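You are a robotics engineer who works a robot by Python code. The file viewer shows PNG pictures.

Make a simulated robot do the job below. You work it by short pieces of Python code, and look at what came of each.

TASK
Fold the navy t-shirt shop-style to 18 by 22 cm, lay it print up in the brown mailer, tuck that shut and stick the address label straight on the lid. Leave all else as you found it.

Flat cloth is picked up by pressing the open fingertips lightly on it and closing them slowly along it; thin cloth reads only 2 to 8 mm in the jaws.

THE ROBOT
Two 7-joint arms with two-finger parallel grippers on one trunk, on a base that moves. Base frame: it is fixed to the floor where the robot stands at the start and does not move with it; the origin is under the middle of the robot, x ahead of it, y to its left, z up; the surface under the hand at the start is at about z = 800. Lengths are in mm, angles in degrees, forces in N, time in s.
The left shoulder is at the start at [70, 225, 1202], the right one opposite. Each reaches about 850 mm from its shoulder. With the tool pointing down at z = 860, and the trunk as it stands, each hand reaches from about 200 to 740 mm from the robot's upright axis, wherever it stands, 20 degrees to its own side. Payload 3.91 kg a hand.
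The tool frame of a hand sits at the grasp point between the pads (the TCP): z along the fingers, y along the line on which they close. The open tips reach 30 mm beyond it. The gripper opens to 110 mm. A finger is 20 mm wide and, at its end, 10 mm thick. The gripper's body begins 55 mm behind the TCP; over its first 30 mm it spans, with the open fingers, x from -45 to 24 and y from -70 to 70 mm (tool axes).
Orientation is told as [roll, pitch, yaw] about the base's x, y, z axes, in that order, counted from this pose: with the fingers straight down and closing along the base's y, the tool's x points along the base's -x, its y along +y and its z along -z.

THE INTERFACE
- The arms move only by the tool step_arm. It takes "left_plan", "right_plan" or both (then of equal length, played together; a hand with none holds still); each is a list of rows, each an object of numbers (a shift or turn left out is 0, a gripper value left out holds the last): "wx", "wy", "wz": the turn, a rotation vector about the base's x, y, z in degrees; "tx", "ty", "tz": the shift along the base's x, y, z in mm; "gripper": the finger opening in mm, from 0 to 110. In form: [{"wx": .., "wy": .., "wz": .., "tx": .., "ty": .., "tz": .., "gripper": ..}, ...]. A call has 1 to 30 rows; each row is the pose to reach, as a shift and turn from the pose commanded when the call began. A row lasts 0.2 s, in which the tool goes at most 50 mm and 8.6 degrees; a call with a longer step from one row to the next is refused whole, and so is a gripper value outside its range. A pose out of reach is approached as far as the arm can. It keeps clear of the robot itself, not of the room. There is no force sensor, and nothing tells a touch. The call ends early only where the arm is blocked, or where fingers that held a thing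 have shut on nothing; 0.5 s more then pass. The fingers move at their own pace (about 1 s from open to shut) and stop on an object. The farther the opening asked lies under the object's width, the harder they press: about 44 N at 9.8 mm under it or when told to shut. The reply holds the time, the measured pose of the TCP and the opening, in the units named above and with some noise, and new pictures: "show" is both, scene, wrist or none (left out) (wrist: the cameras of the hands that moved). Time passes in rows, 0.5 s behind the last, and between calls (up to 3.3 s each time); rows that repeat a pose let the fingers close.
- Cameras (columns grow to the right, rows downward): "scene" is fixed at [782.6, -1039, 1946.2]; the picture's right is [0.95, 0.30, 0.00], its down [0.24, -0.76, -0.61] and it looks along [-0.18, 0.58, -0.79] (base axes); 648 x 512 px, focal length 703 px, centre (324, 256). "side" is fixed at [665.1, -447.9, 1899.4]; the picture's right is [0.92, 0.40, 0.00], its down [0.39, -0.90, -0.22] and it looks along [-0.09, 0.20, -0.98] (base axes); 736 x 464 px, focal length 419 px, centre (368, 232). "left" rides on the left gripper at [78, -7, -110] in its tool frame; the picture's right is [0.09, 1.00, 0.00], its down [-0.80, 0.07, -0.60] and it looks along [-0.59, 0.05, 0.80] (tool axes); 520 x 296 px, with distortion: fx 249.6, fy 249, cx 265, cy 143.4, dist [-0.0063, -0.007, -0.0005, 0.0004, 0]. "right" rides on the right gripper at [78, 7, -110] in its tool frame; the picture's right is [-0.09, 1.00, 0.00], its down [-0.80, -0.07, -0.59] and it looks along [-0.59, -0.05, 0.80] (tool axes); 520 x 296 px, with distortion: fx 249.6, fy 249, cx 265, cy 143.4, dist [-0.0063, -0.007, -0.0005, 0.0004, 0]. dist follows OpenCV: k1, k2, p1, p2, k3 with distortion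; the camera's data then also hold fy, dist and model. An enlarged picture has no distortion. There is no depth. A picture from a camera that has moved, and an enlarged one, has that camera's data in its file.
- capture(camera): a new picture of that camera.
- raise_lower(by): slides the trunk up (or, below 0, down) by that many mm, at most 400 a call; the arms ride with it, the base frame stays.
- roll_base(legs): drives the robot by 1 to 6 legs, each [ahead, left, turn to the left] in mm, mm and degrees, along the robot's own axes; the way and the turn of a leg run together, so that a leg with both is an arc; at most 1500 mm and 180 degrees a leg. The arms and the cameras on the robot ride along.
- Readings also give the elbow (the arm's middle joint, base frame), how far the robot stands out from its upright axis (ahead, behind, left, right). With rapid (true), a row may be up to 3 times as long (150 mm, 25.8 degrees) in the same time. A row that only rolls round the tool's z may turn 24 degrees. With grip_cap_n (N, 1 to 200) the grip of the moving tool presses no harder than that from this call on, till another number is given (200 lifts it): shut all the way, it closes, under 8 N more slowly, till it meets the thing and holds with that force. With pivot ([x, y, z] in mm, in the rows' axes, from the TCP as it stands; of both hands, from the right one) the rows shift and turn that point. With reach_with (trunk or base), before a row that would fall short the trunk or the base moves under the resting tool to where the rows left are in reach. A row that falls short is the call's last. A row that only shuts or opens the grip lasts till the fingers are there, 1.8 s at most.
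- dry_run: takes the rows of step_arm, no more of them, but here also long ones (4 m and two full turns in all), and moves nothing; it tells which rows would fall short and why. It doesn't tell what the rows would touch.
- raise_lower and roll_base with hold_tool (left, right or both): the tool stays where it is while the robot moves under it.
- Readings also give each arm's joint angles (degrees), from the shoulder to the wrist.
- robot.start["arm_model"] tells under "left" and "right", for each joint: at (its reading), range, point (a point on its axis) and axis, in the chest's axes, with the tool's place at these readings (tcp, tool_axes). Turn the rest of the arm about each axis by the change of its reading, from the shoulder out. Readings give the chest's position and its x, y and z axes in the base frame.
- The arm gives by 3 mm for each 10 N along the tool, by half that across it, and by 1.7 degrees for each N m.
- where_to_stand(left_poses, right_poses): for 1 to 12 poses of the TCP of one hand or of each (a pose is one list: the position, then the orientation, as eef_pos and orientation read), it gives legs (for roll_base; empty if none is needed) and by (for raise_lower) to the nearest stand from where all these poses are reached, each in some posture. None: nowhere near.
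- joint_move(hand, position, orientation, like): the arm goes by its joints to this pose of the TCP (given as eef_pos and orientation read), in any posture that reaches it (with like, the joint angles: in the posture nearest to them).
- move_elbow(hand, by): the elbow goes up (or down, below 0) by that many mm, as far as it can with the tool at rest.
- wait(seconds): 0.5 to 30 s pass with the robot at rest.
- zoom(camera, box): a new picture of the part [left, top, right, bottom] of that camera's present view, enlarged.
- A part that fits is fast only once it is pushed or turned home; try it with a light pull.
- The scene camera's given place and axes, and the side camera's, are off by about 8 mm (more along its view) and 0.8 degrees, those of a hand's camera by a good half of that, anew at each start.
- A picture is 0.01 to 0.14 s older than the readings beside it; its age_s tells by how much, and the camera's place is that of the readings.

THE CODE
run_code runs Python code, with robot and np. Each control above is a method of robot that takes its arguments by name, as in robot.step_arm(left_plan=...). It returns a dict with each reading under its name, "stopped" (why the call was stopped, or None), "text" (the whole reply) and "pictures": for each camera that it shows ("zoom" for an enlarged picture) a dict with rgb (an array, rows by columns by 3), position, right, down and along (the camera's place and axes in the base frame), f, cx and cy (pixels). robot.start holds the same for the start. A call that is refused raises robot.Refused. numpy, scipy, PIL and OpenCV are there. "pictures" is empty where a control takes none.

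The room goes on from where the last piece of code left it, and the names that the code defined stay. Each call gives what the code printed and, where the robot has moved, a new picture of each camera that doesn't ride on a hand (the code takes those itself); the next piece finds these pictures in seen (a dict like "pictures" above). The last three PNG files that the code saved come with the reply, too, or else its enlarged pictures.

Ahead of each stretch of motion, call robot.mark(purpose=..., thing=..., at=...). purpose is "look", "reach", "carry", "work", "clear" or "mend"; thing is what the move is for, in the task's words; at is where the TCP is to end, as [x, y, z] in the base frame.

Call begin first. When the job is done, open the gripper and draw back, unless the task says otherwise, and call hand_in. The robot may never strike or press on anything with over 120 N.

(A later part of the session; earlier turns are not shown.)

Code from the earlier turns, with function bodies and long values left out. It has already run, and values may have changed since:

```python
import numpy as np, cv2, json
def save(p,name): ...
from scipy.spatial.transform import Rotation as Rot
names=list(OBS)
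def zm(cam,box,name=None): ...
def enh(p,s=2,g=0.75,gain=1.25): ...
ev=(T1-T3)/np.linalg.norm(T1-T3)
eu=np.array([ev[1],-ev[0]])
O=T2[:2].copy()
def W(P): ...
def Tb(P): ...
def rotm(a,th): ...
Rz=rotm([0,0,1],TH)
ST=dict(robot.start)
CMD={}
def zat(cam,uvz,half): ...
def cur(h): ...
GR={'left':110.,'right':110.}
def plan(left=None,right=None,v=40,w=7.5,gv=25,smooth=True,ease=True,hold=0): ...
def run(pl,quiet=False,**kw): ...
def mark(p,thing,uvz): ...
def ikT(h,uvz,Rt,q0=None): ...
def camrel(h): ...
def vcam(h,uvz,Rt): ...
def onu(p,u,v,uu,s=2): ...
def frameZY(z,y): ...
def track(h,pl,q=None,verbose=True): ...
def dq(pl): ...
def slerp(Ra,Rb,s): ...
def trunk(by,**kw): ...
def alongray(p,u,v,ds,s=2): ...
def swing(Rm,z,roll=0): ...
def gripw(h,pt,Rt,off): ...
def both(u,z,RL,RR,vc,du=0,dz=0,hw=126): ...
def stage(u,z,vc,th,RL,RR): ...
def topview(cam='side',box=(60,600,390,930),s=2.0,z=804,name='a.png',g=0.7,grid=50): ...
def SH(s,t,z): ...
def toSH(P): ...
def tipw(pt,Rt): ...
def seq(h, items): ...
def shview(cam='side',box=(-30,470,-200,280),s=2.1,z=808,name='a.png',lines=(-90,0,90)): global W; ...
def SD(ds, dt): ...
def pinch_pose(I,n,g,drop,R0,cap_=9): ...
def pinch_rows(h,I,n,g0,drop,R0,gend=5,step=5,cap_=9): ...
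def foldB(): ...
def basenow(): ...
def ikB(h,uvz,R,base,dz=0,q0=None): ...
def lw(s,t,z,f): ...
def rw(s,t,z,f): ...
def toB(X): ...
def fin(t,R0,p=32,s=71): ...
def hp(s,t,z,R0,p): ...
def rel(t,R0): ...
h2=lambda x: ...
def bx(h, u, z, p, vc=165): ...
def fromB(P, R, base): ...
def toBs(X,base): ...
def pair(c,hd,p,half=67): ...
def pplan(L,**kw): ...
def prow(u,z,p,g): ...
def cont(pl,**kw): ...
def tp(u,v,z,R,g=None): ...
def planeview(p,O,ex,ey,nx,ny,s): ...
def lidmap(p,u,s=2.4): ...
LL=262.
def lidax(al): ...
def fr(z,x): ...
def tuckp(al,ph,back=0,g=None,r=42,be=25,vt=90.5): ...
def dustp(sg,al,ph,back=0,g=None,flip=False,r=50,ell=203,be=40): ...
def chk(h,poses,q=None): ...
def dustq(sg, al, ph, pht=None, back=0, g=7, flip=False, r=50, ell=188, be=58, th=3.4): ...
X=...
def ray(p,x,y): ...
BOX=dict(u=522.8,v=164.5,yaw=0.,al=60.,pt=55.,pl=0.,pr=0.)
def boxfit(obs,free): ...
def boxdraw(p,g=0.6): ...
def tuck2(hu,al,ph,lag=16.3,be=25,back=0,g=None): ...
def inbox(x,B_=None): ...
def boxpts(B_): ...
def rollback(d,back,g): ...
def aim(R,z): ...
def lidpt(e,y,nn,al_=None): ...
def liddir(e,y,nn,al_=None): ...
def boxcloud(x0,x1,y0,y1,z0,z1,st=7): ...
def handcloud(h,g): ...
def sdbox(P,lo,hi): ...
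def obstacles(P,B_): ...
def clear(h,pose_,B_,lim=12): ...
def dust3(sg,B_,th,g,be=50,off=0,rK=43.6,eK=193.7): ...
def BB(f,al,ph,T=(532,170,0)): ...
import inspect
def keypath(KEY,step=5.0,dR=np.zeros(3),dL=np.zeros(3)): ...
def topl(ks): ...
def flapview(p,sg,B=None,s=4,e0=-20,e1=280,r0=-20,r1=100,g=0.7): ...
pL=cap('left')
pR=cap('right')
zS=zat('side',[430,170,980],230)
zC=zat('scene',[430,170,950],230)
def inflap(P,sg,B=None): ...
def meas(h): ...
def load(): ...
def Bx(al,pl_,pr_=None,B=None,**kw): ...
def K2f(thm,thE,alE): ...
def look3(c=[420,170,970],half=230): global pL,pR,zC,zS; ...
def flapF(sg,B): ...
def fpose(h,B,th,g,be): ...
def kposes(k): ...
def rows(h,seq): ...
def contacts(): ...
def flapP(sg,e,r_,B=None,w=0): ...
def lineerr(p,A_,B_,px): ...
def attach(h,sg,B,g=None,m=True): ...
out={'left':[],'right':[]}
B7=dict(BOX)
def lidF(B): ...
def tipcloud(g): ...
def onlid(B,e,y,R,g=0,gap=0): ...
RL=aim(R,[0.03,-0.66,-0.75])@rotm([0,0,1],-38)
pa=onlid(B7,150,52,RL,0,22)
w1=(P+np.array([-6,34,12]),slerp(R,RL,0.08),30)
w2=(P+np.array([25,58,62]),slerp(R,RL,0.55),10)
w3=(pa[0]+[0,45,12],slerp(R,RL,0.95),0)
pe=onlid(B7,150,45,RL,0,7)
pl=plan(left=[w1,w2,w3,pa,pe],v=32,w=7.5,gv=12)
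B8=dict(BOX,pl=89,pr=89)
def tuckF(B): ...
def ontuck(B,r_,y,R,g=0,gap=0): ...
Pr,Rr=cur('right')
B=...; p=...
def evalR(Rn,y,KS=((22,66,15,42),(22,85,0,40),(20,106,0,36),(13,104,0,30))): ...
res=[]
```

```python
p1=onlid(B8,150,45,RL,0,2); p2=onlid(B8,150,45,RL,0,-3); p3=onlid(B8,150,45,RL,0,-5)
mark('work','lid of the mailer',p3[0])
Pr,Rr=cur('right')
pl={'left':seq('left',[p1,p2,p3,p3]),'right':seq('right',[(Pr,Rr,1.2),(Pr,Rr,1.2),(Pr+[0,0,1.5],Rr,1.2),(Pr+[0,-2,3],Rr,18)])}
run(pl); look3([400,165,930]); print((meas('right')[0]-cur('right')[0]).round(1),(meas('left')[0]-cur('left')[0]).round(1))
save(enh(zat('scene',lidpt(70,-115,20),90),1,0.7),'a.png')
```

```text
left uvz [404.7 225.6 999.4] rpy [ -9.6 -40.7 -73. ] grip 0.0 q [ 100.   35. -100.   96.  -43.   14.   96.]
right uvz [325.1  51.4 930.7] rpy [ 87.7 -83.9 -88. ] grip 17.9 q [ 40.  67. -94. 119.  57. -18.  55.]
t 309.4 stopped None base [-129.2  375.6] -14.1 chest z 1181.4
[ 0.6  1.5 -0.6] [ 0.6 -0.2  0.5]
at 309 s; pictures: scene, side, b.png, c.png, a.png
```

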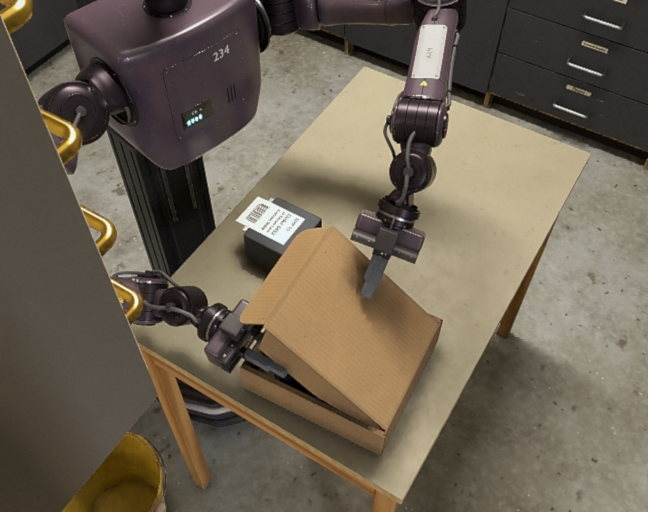

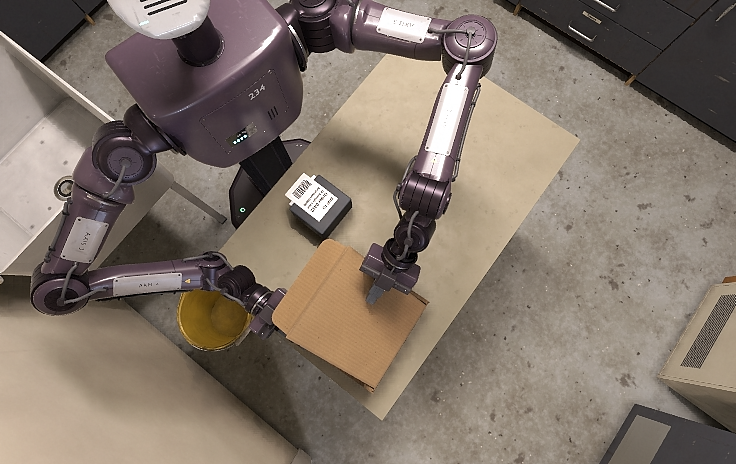

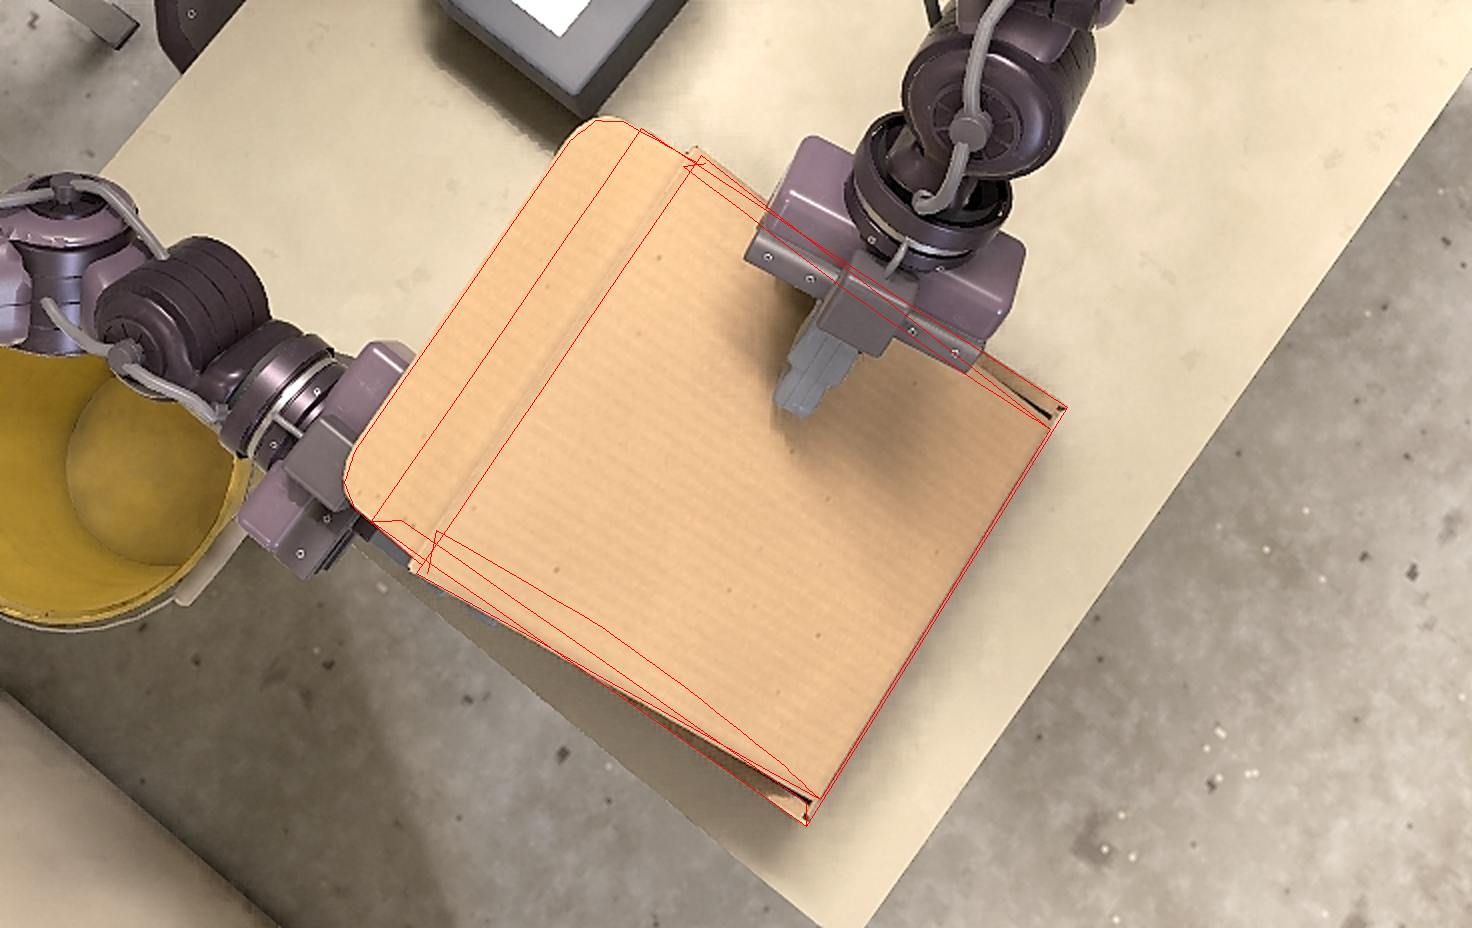

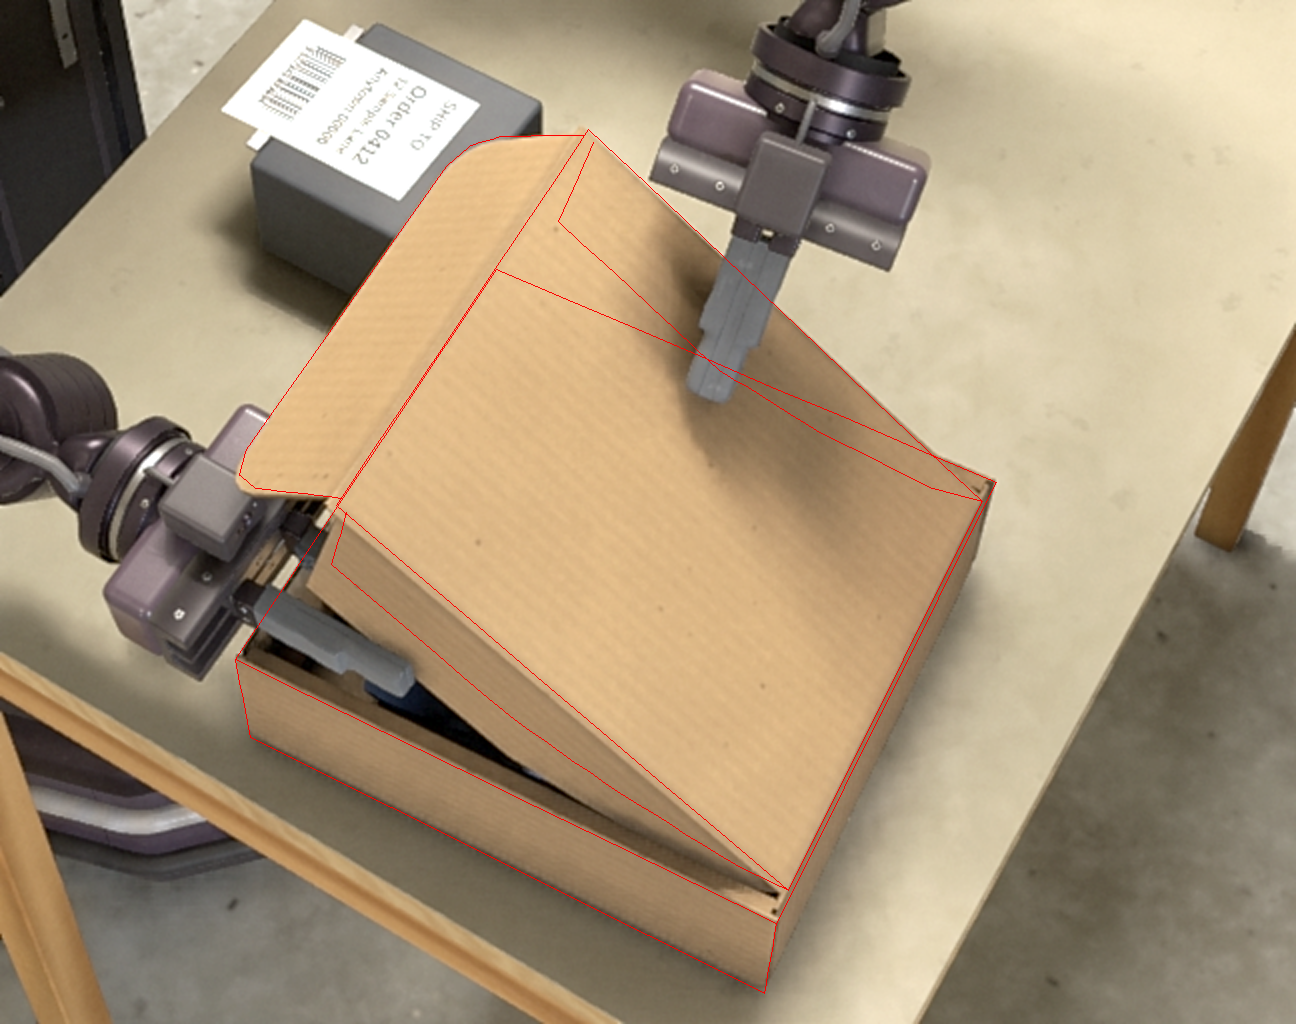

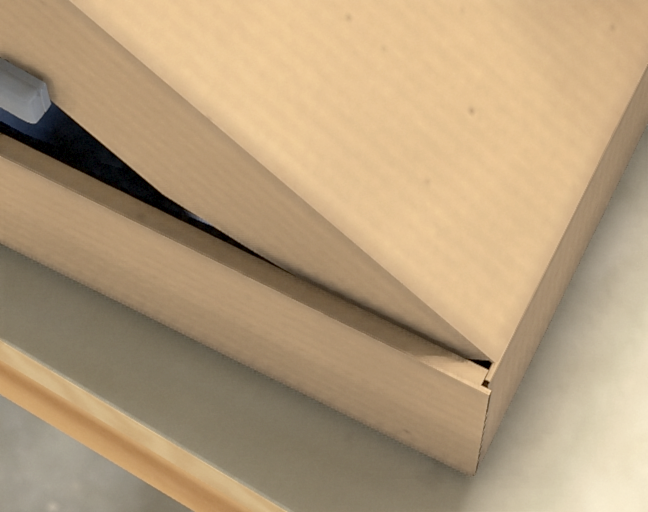

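```python
B8.update(u=524.5,v=169,yaw=3.9); BOX.update(B8,al=35)
az,el=np.radians([37,15]); RT=fr(np.array([np.cos(el)*np.cos(az),np.cos(el)*np.sin(az),-np.sin(el)]),np.array([0,0,-1.]))@rotm([0,0,1],14)
print(evalR(RT,-25))
Pr,Rr=cur('right'); GL=-2.0
def Lp(al,B=None): return onlid(dict(B or B8,al=al),150,45,RL,0,GL)
print(Lp(35)[0],cur('left')[0])
sb=ontuck(dict(B8,al=22,pt=66),42,-25,RT,0,16)
Rw=[tp(308,48,931,slerp(Rr,RT,0.1),18),tp(250,50,938,slerp(Rr,RT,0.55),8),tp(212,78,958,slerp(Rr,RT,0.95),0),sb]
als=[35,35,27,22]
pl=plan(left=[Lp(a) for a in als],right=Rw,v=28,w=6,gv=10)
def alof(P): 
    A=np.linspace(-5,40,451); return A[np.argmin([np.linalg.norm(Lp(a)[0]-P) for a in A])]
for (Pl,_,_),(P_,R_,g) in zip(pl['left'],pl['right']):
    a=alof(Tb(Pl)); print(round(a,1),Tb(P_).round(),round(g),clear('right',(Tb(P_),Rz.T@R_,g),dict(B8,al=a),25))
print(dq(pl)); o=track('right',pl)
```

```text
(np.float64(0.37800033604121974), (np.float64(12.702817674598444), 'fing-wall@13,104'), array([ 46.83,  86.45, -94.23, 127.76,  16.31,   9.44,  70.53]))
[403.32 225.71 998.73] [404.17 225.74 998.94]
35.1 [311.  49. 931.] 18 fing-pr:4 body-tuck:17 cam-table:25
35.0 [283.  47. 932.] 18 fing-pr:9
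35.0 [263.  44. 934.] 15 fing-pr:19
35.0 [242.  42. 937.] 12 
35.0 [225.  40. 942.] 9 
33.6 [208.  43. 949.] 6 
29.7 [193.  52. 958.] 2 fing-tuck:24
26.3 [189.  65. 968.] 0 fing-tuck:23
23.7 [199.  90. 977.] 0 fing-tuck:20
22.4 [212. 109. 982.] 0 fing-tuck:17
22.0 [218. 116. 983.] 0 fing-tuck:15
11: every row is in reach
0 [ 40.  70. -95. 120.  56. -17.  57.] 0 [-105. -146. 1087.]
1 [ 38.  75. -97. 124.  56. -13.  57.] 0 [-126. -151. 1105.]
3 [ 40.  89. -98. 130.  44.  -1.  65.] 0 [-173. -155. 1162.]
4 [ 41.  96. -97. 131.  37.   6.  68.] 0 [-193. -150. 1187.]
6 [ 42. 105. -93. 135.  24.  17.  73.] 0 [-224. -137. 1226.]
7 [ 43. 107. -89. 136.  18.  20.  75.] 0 [-230. -133. 1233.]
9 [ 45. 101. -85. 139.  12.  11.  77.] 0 [-211. -143. 1211.]
10 [ 45. 100. -84. 139.  11.  10.  77.] 0 [-205. -146. 1205.]
at 309 s; pictures: scene, side
```

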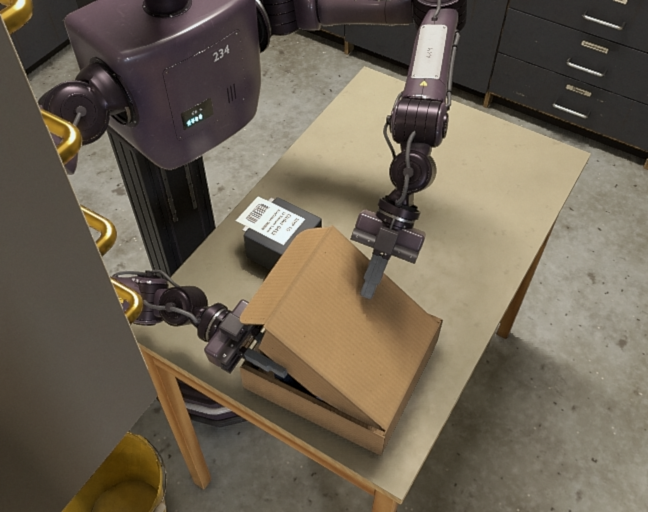

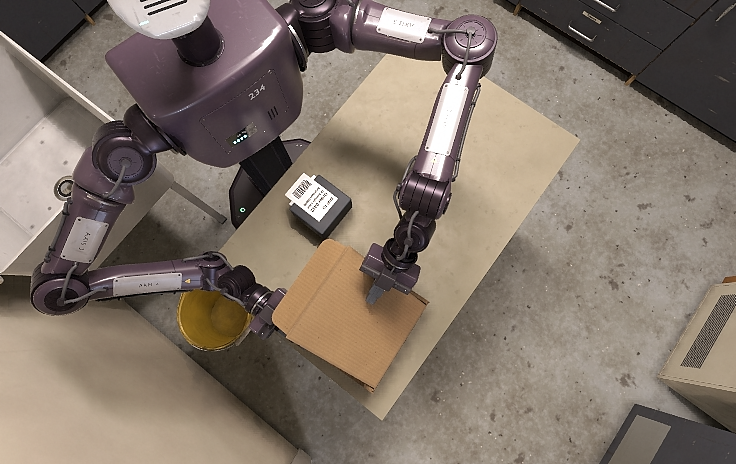

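```python
mark('reach','front tuck flap of the mailer',sb[0]); run(pl); BOX.update(al=22,pl=87,pr=87); look3([380,165,920],210)
print((meas('right')[0]-cur('right')[0]).round(1),(meas('left')[0]-cur('left')[0]).round(1))
save(np.vstack([boxdraw(pL),boxdraw(pR)]),'a.png')
```

```text
left uvz [384.6 224.  968.2] rpy [ -9.7 -40.7 -73. ] grip 0.0 q [  97.   36. -102.  100.  -40.   10.   96.]
right uvz [218.1 117.6 983.4] rpy [ 41.9 -70.1  -6.3] grip 0.0 q [ 46. 100. -85. 140.  12.  10.  76.]
t 312.1 stopped None base [-129.2  375.5] -14.1 chest z 1181.3
[0.2 1.5 0.2] [ 0.  -0.4  0.1]
at 312 s; pictures: scene, side, b.png, c.png, a.png
```

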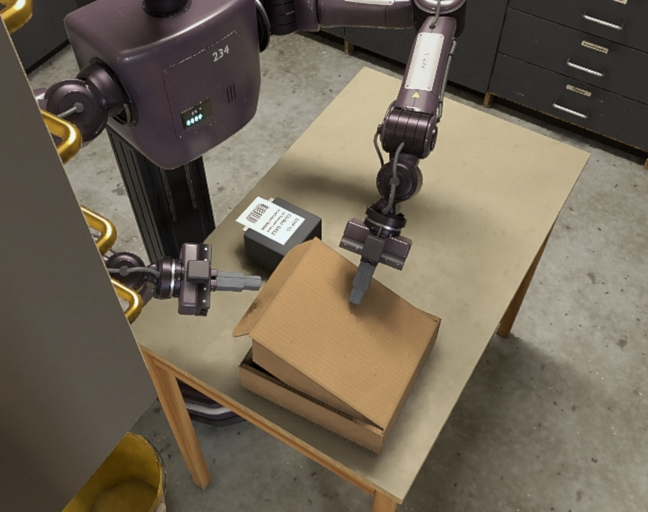

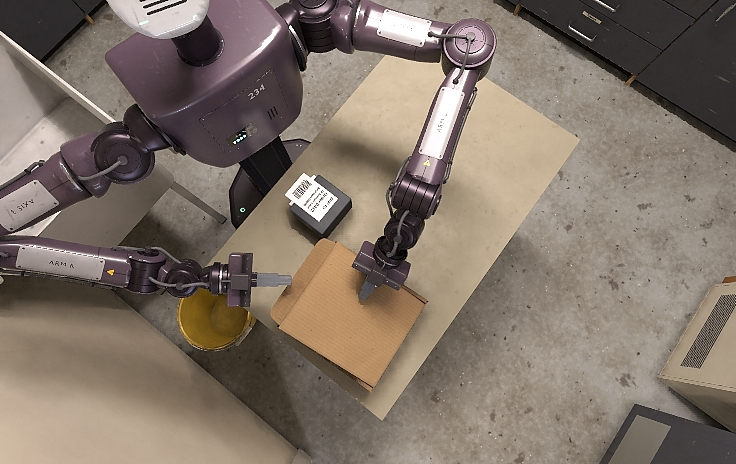

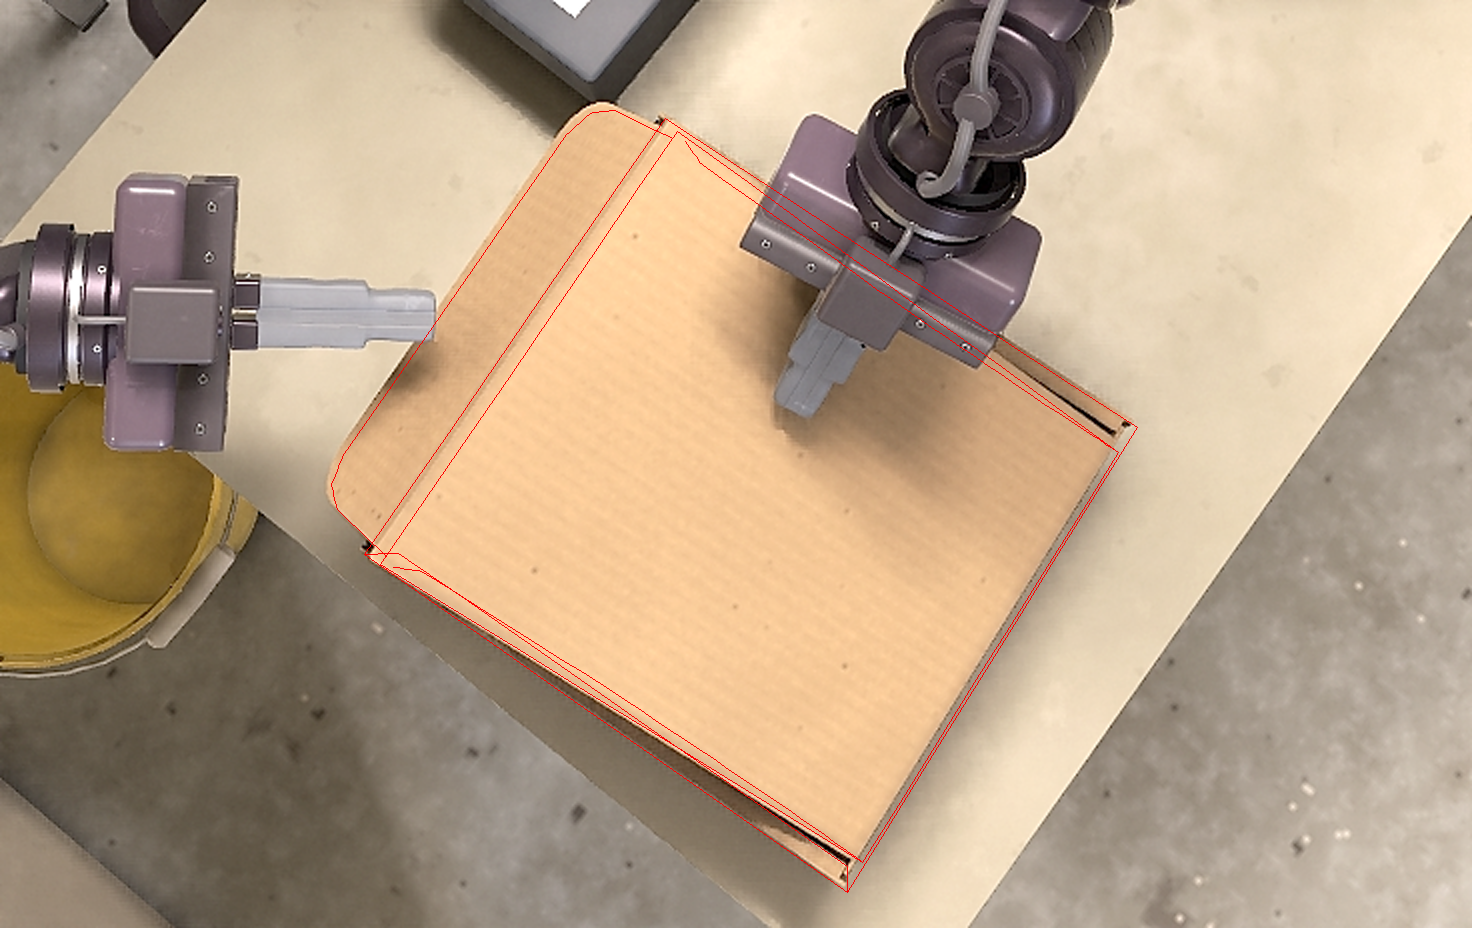

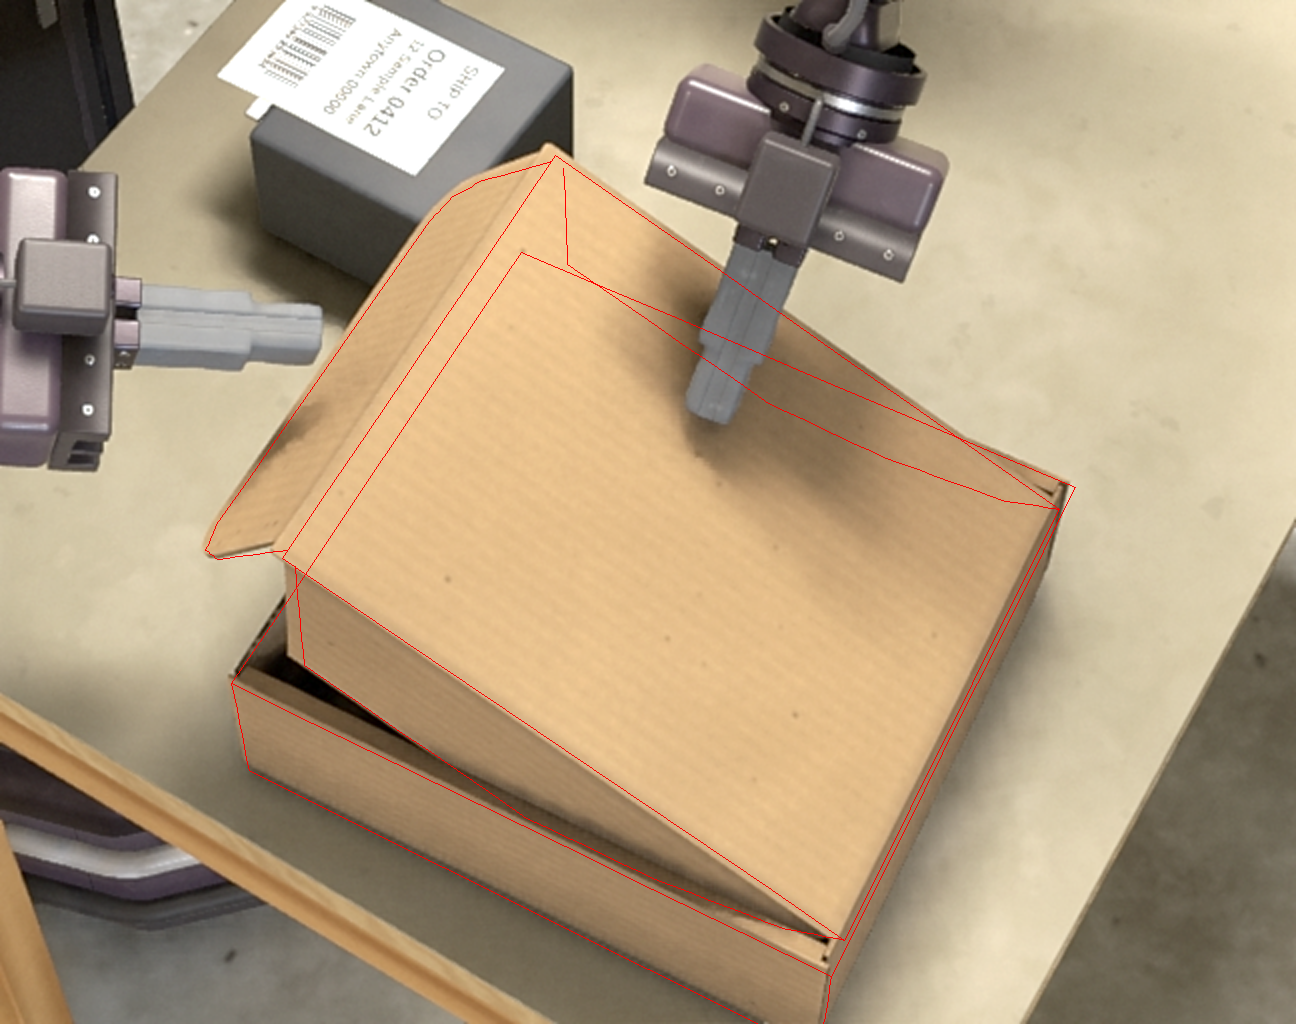

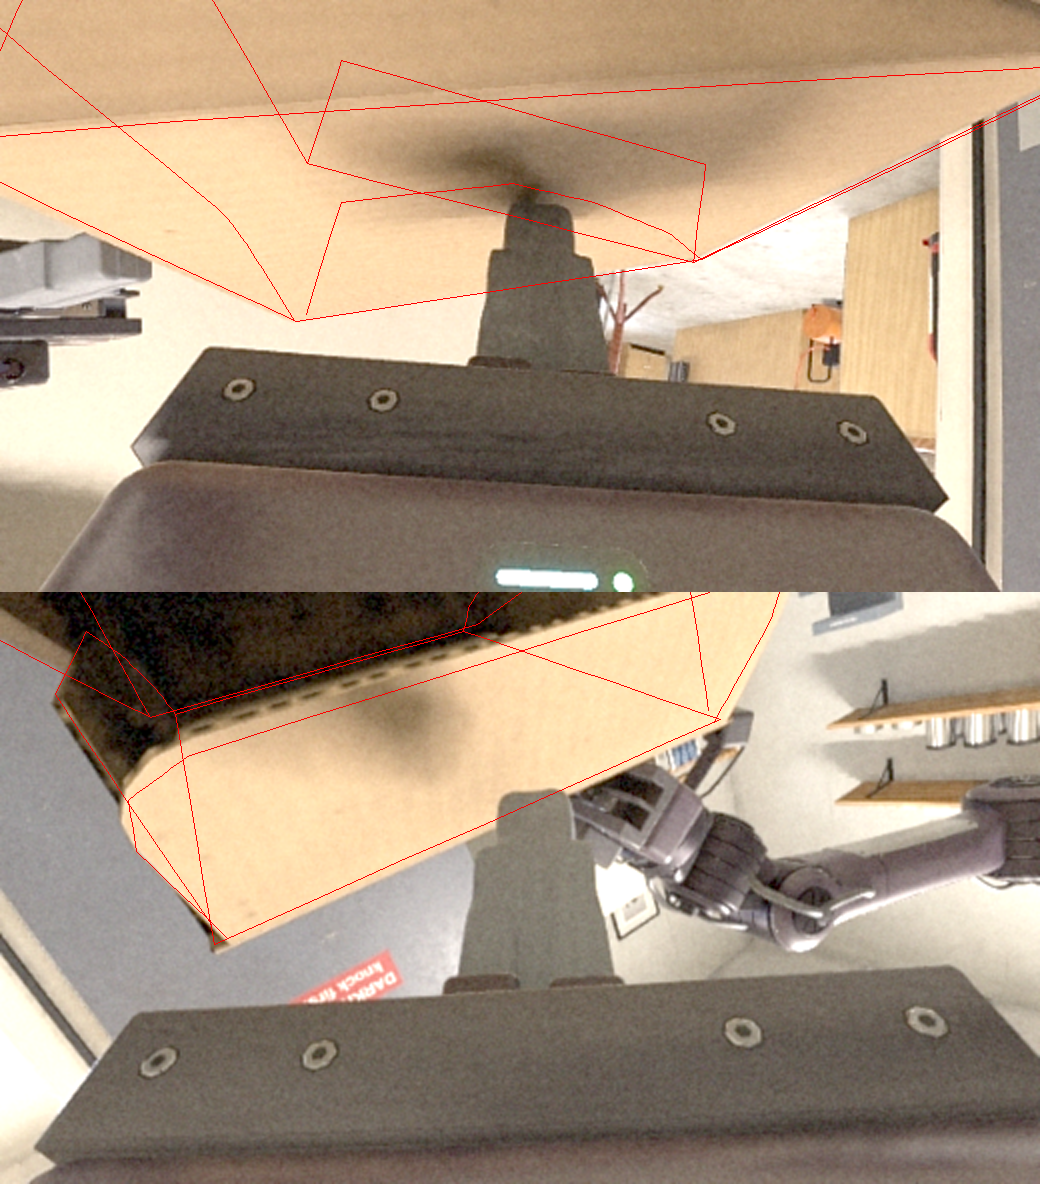

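```python
obs=[(zS,dict(bL=(1131,423),bR=(845,885),fL=(661,115),fR=(361,549))),
     (zC,dict(bL=(1070,483),bR=(828,969),fR=(229,677),fbR=(246,767),lidL=(551,146),lidR=(272,552)))]
boxfit(obs,['u','v','yaw','al'])
z1=zat('scene',lidpt(262,-105,30),55); z2=zm('right',[0,0,260,200])
save(boxdraw(z1),'a.png'); save(boxdraw(z2),'b.png'); z3=zat('side',lidpt(262,-105,30),50); save(boxdraw(z3),'c.png')
```

```text
{'u': 521.3, 'v': 170.2, 'yaw': 4.0, 'al': 22.3, 'pt': 66.4, 'pl': 87.0, 'pr': 87.0, 'pit': 0.0, 'rol': 0.0} rms 0.79 max 2.3
at 312 s; pictures: a.png, b.png, c.png
```

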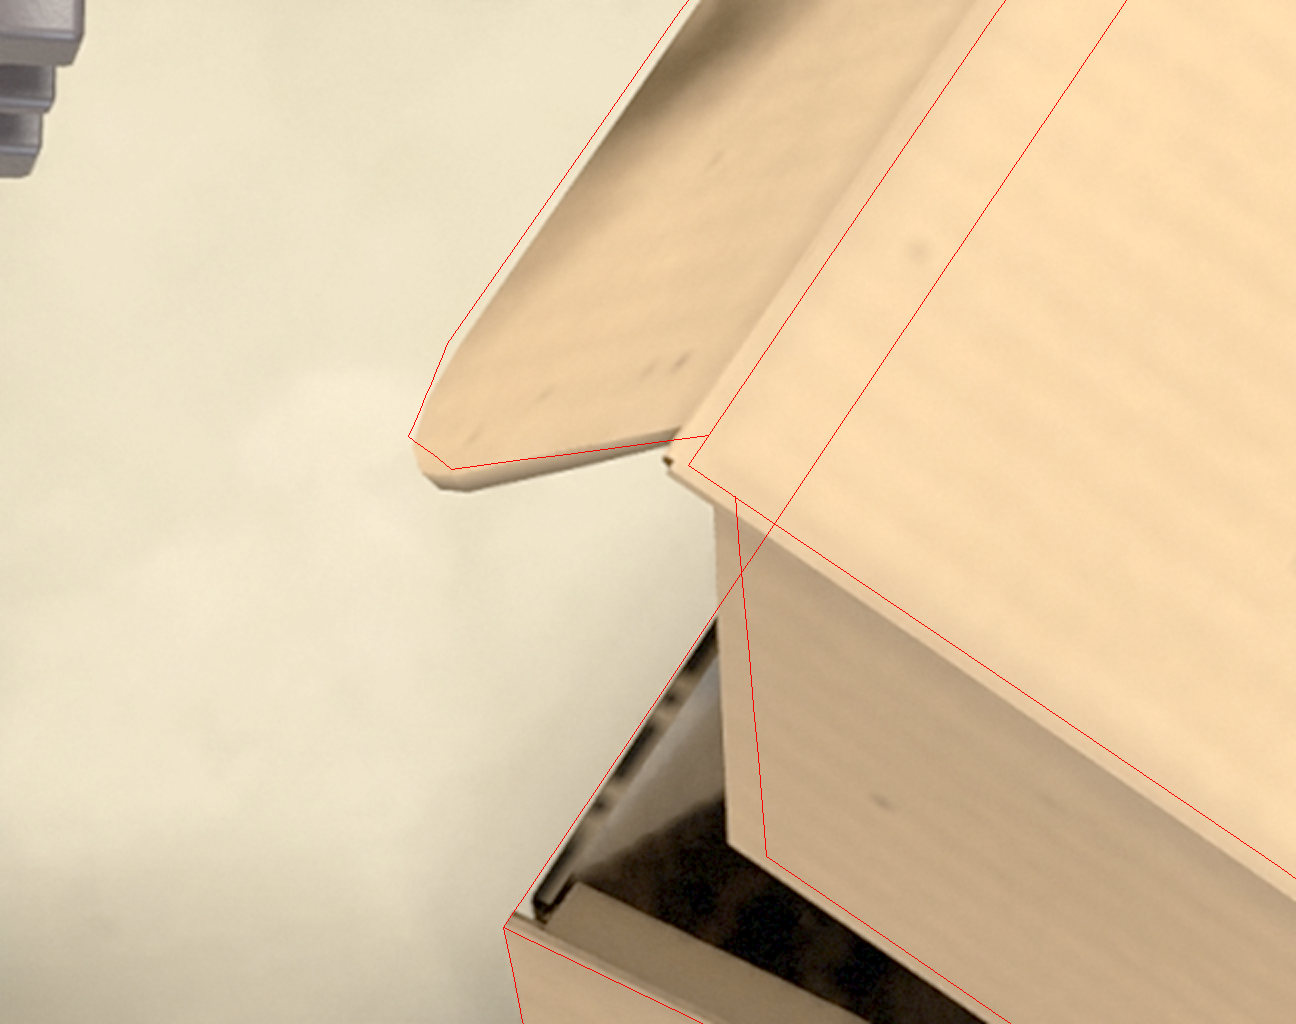

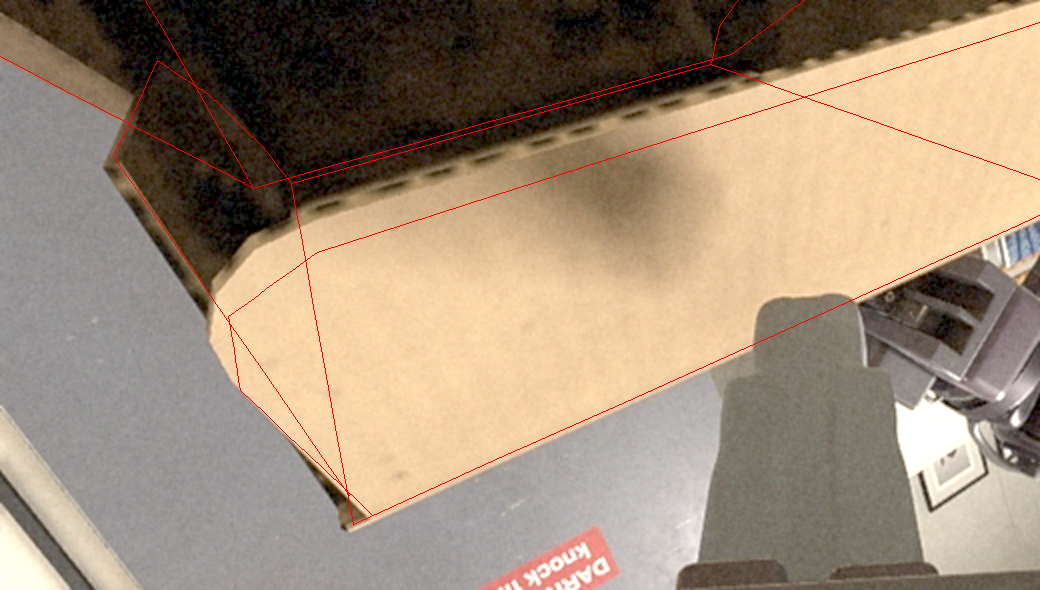

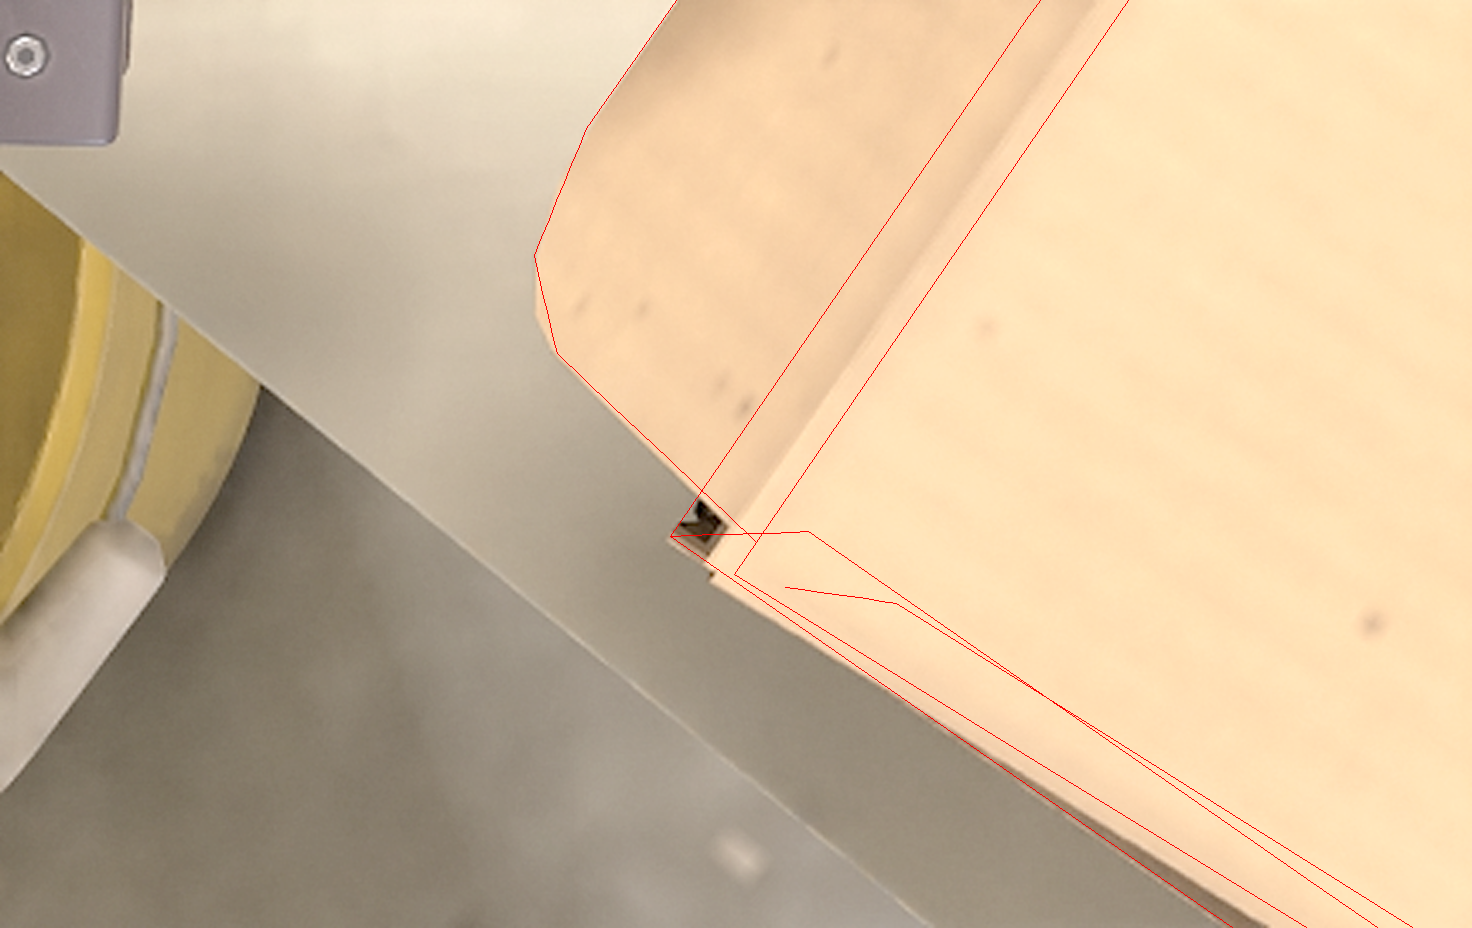

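```python
B9=dict(BOX); O,A=lidF(B9); Pl,Rl_=cur('left'); X=(Pl+30*Rl_[:,2]-O)@A; eL,yL=X[0],X[1]
pp=onlid(B9,eL,yL,RL,0,0); GL=-(Pl-pp[0])@A[:,2]; print(eL,yL,GL)
def Lp(al,B=None): return onlid(dict(B or B9,al=al),eL,yL,RL,0,GL)
KS=[(22.3,69,4,42),(22,76,1,42),(21.5,84,1,41),(21,92,1,40),(20.3,99,1,39),(19.3,105,1,38),(18.3,107,1,37),(17.3,107,1,36)]
out={'left':[],'right':[]}
for al,pt,gap,r_ in KS:
    B=dict(B9,al=al,pt=pt); p=ontuck(B,r_,-25,RT,0,gap); l_=Lp(al)
    out['left'].append((W(l_[0]),Rz@RL,GR['left'])); out['right'].append((W(p[0]),Rz@RT,GR['right'])); print(p[0].round(),clear('right',p,B,20))
print(dq(out)); mark('work','front tuck flap of the mailer',p[0]); run(out); BOX.update(B); look3([380,165,900],200)
print((meas('right')[0]-cur('right')[0]).round(1),(meas('left')[0]-cur('left')[0]).round(1))
save(np.vstack([boxdraw(pR),cv2.resize(boxdraw(zat('scene',lidpt(262,-105,30),55)),(1040,822))]),'a.png')
```

```text
Traceback (most recent call last):
  File "code182", line 1, in <module>
    B9=dict(BOX); O,A=lidF(B9); Pl,Rl_=cur('left'); X=(Pl+30*Rl_[:,2]-O)@A; eL,yL=X[0],X[1]
                                       ~~~^^^^^^^^
  File "code18", line 5, in cur
    def cur(h): return Tb(CMD[h][0]), Rz.T@CMD[h][1]
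                       ~~^^^^^^^^^^^
  File "code10", line 27, in Tb
    P=np.asarray(P,float); d=P[...,:2]-O; return np.stack([d@eu,d@ev,P[...,2]],-1)
                             ~~~~~~~~~^~
ValueError: operands could not be broadcast together with shapes (2,) (3,)
at 312 s; pictures: none, as the robot has not moved
```

```python
O=CMD['right'][0][:2]-sb[0][0]*eu-sb[0][1]*ev; print(O, Tb([624.9,-313.5,1022.5]), cur('left')[0], onlid(dict(B8,al=22),150,45,RL,0,-2)[0])
import types,builtins
used={}
for n,f in list(globals().items()):
    if isinstance(f,types.FunctionType) and f.__globals__ is globals():
        def names(c):
            import dis
            s={i.argval for i in dis.get_instructions(c) if i.opname=='LOAD_GLOBAL'}
            for k in c.co_consts:
                if isinstance(k,types.CodeType): s|=names(k)
            return s
        for g_ in names(f.__code__):
            if g_ in globals() and not isinstance(globals()[g_],(types.FunctionType,types.ModuleType,type)): used.setdefault(g_,[]).append(n)
for k,v_ in used.items(): print(k,v_[:5],str(globals()[k])[:50].replace('\n',' '))
```

```text
[ 203.75 -502.64] [ 362.23  286.24 1022.5 ] [384.58 224.44 968.13] [384.58 224.44 968.13]
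robot ['zm', 'cap', 'drive', 'dry', 'run'] <__main__.Robot object at 0x7f01ac5bc980>
CAL ['fix'] {'scene': array([-7.47, -2.27, -2.72, -0.29, -0.12
CH ['fix'] {'left': (array([-1.36, -0.68, -3.03]), array([ 0.
eu ['W', 'Tb'] [ 0.97 -0.24]
ev ['W', 'Tb'] [0.24 0.97]
O ['W', 'Tb'] [ 203.75 -502.64]
TH ['pose', 'show', 'drive', 'basenow'] -14.130857785461854
AM ['fk', 'ik', 'seeds'] {'left': {'at': [125.66, 9.84, -113.93, 82.64, -78
QS ['reach', 'seeds'] {'left': array([ 125.66,    9.84, -113.93,   82.64
rng ['seeds'] Generator(PCG64)
CMD ['sync', 'cur', 'rows', 'run', 'cont'] {'left': [array([ 631.49, -378.88,  968.13]), arra
ST ['note', 'show', 'drive', 'tipdraw', 'chestT'] {'stopped': None, 'text': "t: 312.1\nleft_eef_pos:
Rz ['show', 'TRb', 'cur', 'plan', 'ikT'] [[ 0.97  0.24  0.  ]  [-0.24  0.97  0.  ]  [ 0.   
CAM ['zat', 'topview'] {'scene': {'position': array([  775.13, -1041.27, 
GR ['dense', 'rows', 'run', 'seq', 'cont'] {'left': 0.0, 'right': 0.0}
CREL ['vcam'] {'left': {'pos': array([  80.26,   -8.63, -111.28]
OR ['both'] [-10, 0, 15]
OL ['both'] [-10, 0, -10]
C0 ['SH', 'toSH', 'shview'] [144.5 691.5]
SA ['SH', 'toSH', 'shview'] -8.0
RLf ['lw'] [[ 0.98  0.2  -0.05]  [ 0.21 -0.96  0.21]  [-0.01 
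Rl ['lw', 'rollback'] [[ 0.16 -0.98  0.1 ]  [ 0.54  0.   -0.84]  [ 0.82 
Rr ['rw'] [[-0.01  0.01  1.  ]  [ 0.11  0.99 -0.01]  [-0.99 
RRf ['rw'] [[-0.95  0.12  0.28]  [ 0.24  0.86  0.45]  [-0.19 
nR ['foldB'] [0.14 0.99 0.  ]
IL ['foldB'] [244.86 863.28 806.3 ]
R0L ['foldB'] [[ 0.87 -0.5   0.  ]  [-0.5  -0.87  0.  ]  [ 0.   
nL ['foldB'] [0.5  0.87 0.  ]
R0R ['foldB'] [[-0.97  0.14  0.21]  [ 0.14  0.99 -0.03]  [-0.21 
IR ['foldB'] [570.03 758.93 804.  ]
b0 ['toB'] (array([ 455.42,  -10.72, 1052.21]), array([[ 0.44
VC ['prow'] 167
vh ['tuckp', 'dustp', 'dustq', 'tuck2', '_bp'] [0. 1. 0.]
LL ['tuckp', 'tuck2', '_bp', 'obstacles', 'tuckF'] 262.0
HG ['tuckp', 'dustp', 'inbox', 'dust3'] [522.8 164.5 882.5]
BOX ['boxfit', 'boxdraw', 'inbox', 'lidpt', 'flapview'] {'u': np.float64(521.2550532613544), 'v': np.float
EDG ['boxdraw'] [['fL', 'fR', 'bR', 'bL', 'fL'], ['fR', 'fbR', 'bb
pc ['tuck2'] [ 347.11  262.25 1101.52]
r0 ['tuck2'] 43.60844530567008
Cc ['rollback'] [ 385.14  276.18 1099.2 ]
Pl ['rollback'] [ 631.49 -378.88  968.13]
axv ['rollback'] [-0.13  0.99  0.  ]
_th ['handcloud'] [0.   0.21 0.42 0.63 0.84 1.05 1.26 1.47 1.68 1.88
B0 ['BB'] {'u': np.float64(544.4769375574213), 'v': np.float
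B1 ['Bx'] {'u': np.float64(528.5442753381162), 'v': np.float
k0 ['K2f'] ({'u': np.float64(516.6785312955244), 'v': np.floa
zS ['look3'] {'position': array([ 667.72, -445.16, 1900.49]), '
pL ['look3'] {'position': array([ 635.24, -245.6 , 1000.28]), '
zC ['look3'] {'position': array([  775.13, -1041.27,  1943.48])
pR ['look3'] {'position': array([ 329.76, -466.44,  940.51]), '
AT ['fpose'] {'left': {'K': array([163.7 ,  46.68,   0.49]), 's
B8 ['evalR', 'Lp'] {'u': 524.5, 'v': 169, 'yaw': 3.9, 'al': np.float6
GL ['Lp'] -2.0
RL ['Lp'] [[-0.23  0.97  0.03]  [ 0.73  0.19 -0.66]  [-0.65
at 312 s; pictures: none, as the robot has not moved
```

```python
_O,_eu,_ev=O.copy(),eu.copy(),ev.copy()
for f_ in (W,Tb):
    src=inspect.getsource(f_); import re
    exec(re.sub(r'\beu\b','_eu',re.sub(r'\bev\b','_ev',re.sub(r'\bO\b','_O',src))))
print(W(Tb([624.9,-313.5,1022.5])),cur('left')[0])
B9=dict(BOX); O9,A9=lidF(B9); Pl,Rl_=cur('left'); X=(Pl+30*Rl_[:,2]-O9)@A9; eL,yL=X[0],X[1]
pp=onlid(B9,eL,yL,RL,0,0); GL=-(Pl-pp[0])@A9[:,2]; print(eL,yL,GL)
def Lp(al,B=None): return onlid(dict(B or B9,al=al),eL,yL,RL,0,GL)
assert np.linalg.norm(Lp(B9['al'])[0]-Pl)<0.5
KS=[(22.3,69,4,42),(22,76,1,42),(21.5,84,1,41),(21,92,1,40),(20.3,99,1,39),(19.3,105,1,38),(18.3,107,1,37),(17.3,107,1,36)]
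out={'left':[],'right':[]}
for al,pt,gap,r_ in KS:
    B=dict(B9,al=al,pt=pt); p=ontuck(B,r_,-25,RT,0,gap); l_=Lp(al)
    out['left'].append((W(l_[0]),Rz@RL,GR['left'])); out['right'].append((W(p[0]),Rz@RT,GR['right'])); print(p[0].round(),clear('right',p,B,20))
s_=dq(out); print(s_); assert 'every' in s_
mark('work','front tuck flap of the mailer',p[0]); run(out); BOX.update(B); look3([380,165,900],200)
print((meas('right')[0]-cur('right')[0]).round(1),(meas('left')[0]-cur('left')[0]).round(1))
save(np.vstack([boxdraw(pR),cv2.resize(boxdraw(zat('scene',lidpt(262,-105,30),55)),(1040,822))]),'a.png')
```

```text
[ 624.9 -313.5 1022.5] [384.58 224.44 968.13]
147.061437989914 43.76320694559418 -1.4918797341688192
[225. 118. 974.] fing-tuck:2
[229. 115. 965.] fing-tuck:-1
[234. 116. 961.] fing-tuck:-0
[233. 117. 942.] fing-tuck:-0
[237. 117. 938.] fing-tuck:-0
[241. 117. 934.] fing-tuck:-1
[241. 117. 930.] fing-tuck:-1
[240. 120. 925.] fing-tuck:-1
8: every row is in reach
left uvz [379.5 223.5 955.6] rpy [ -9.6 -40.6 -73.1] grip 0.0 q [  96.   36. -102.  101.  -39.    8.   96.]
right uvz [241.  122.4 924.4] rpy [ 41.9 -70.1  -6.3] grip 0.0 q [ 42.  88. -87. 130.  15.   9.  70.]
t 314.6 stopped None base [-129.2  375.5] -14.1 chest z 1181.3
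[ 0.8  2.4 -0.2] [ 0.1 -0.5 -0. ]
at 315 s; pictures: scene, side, b.png, c.png, a.png
```

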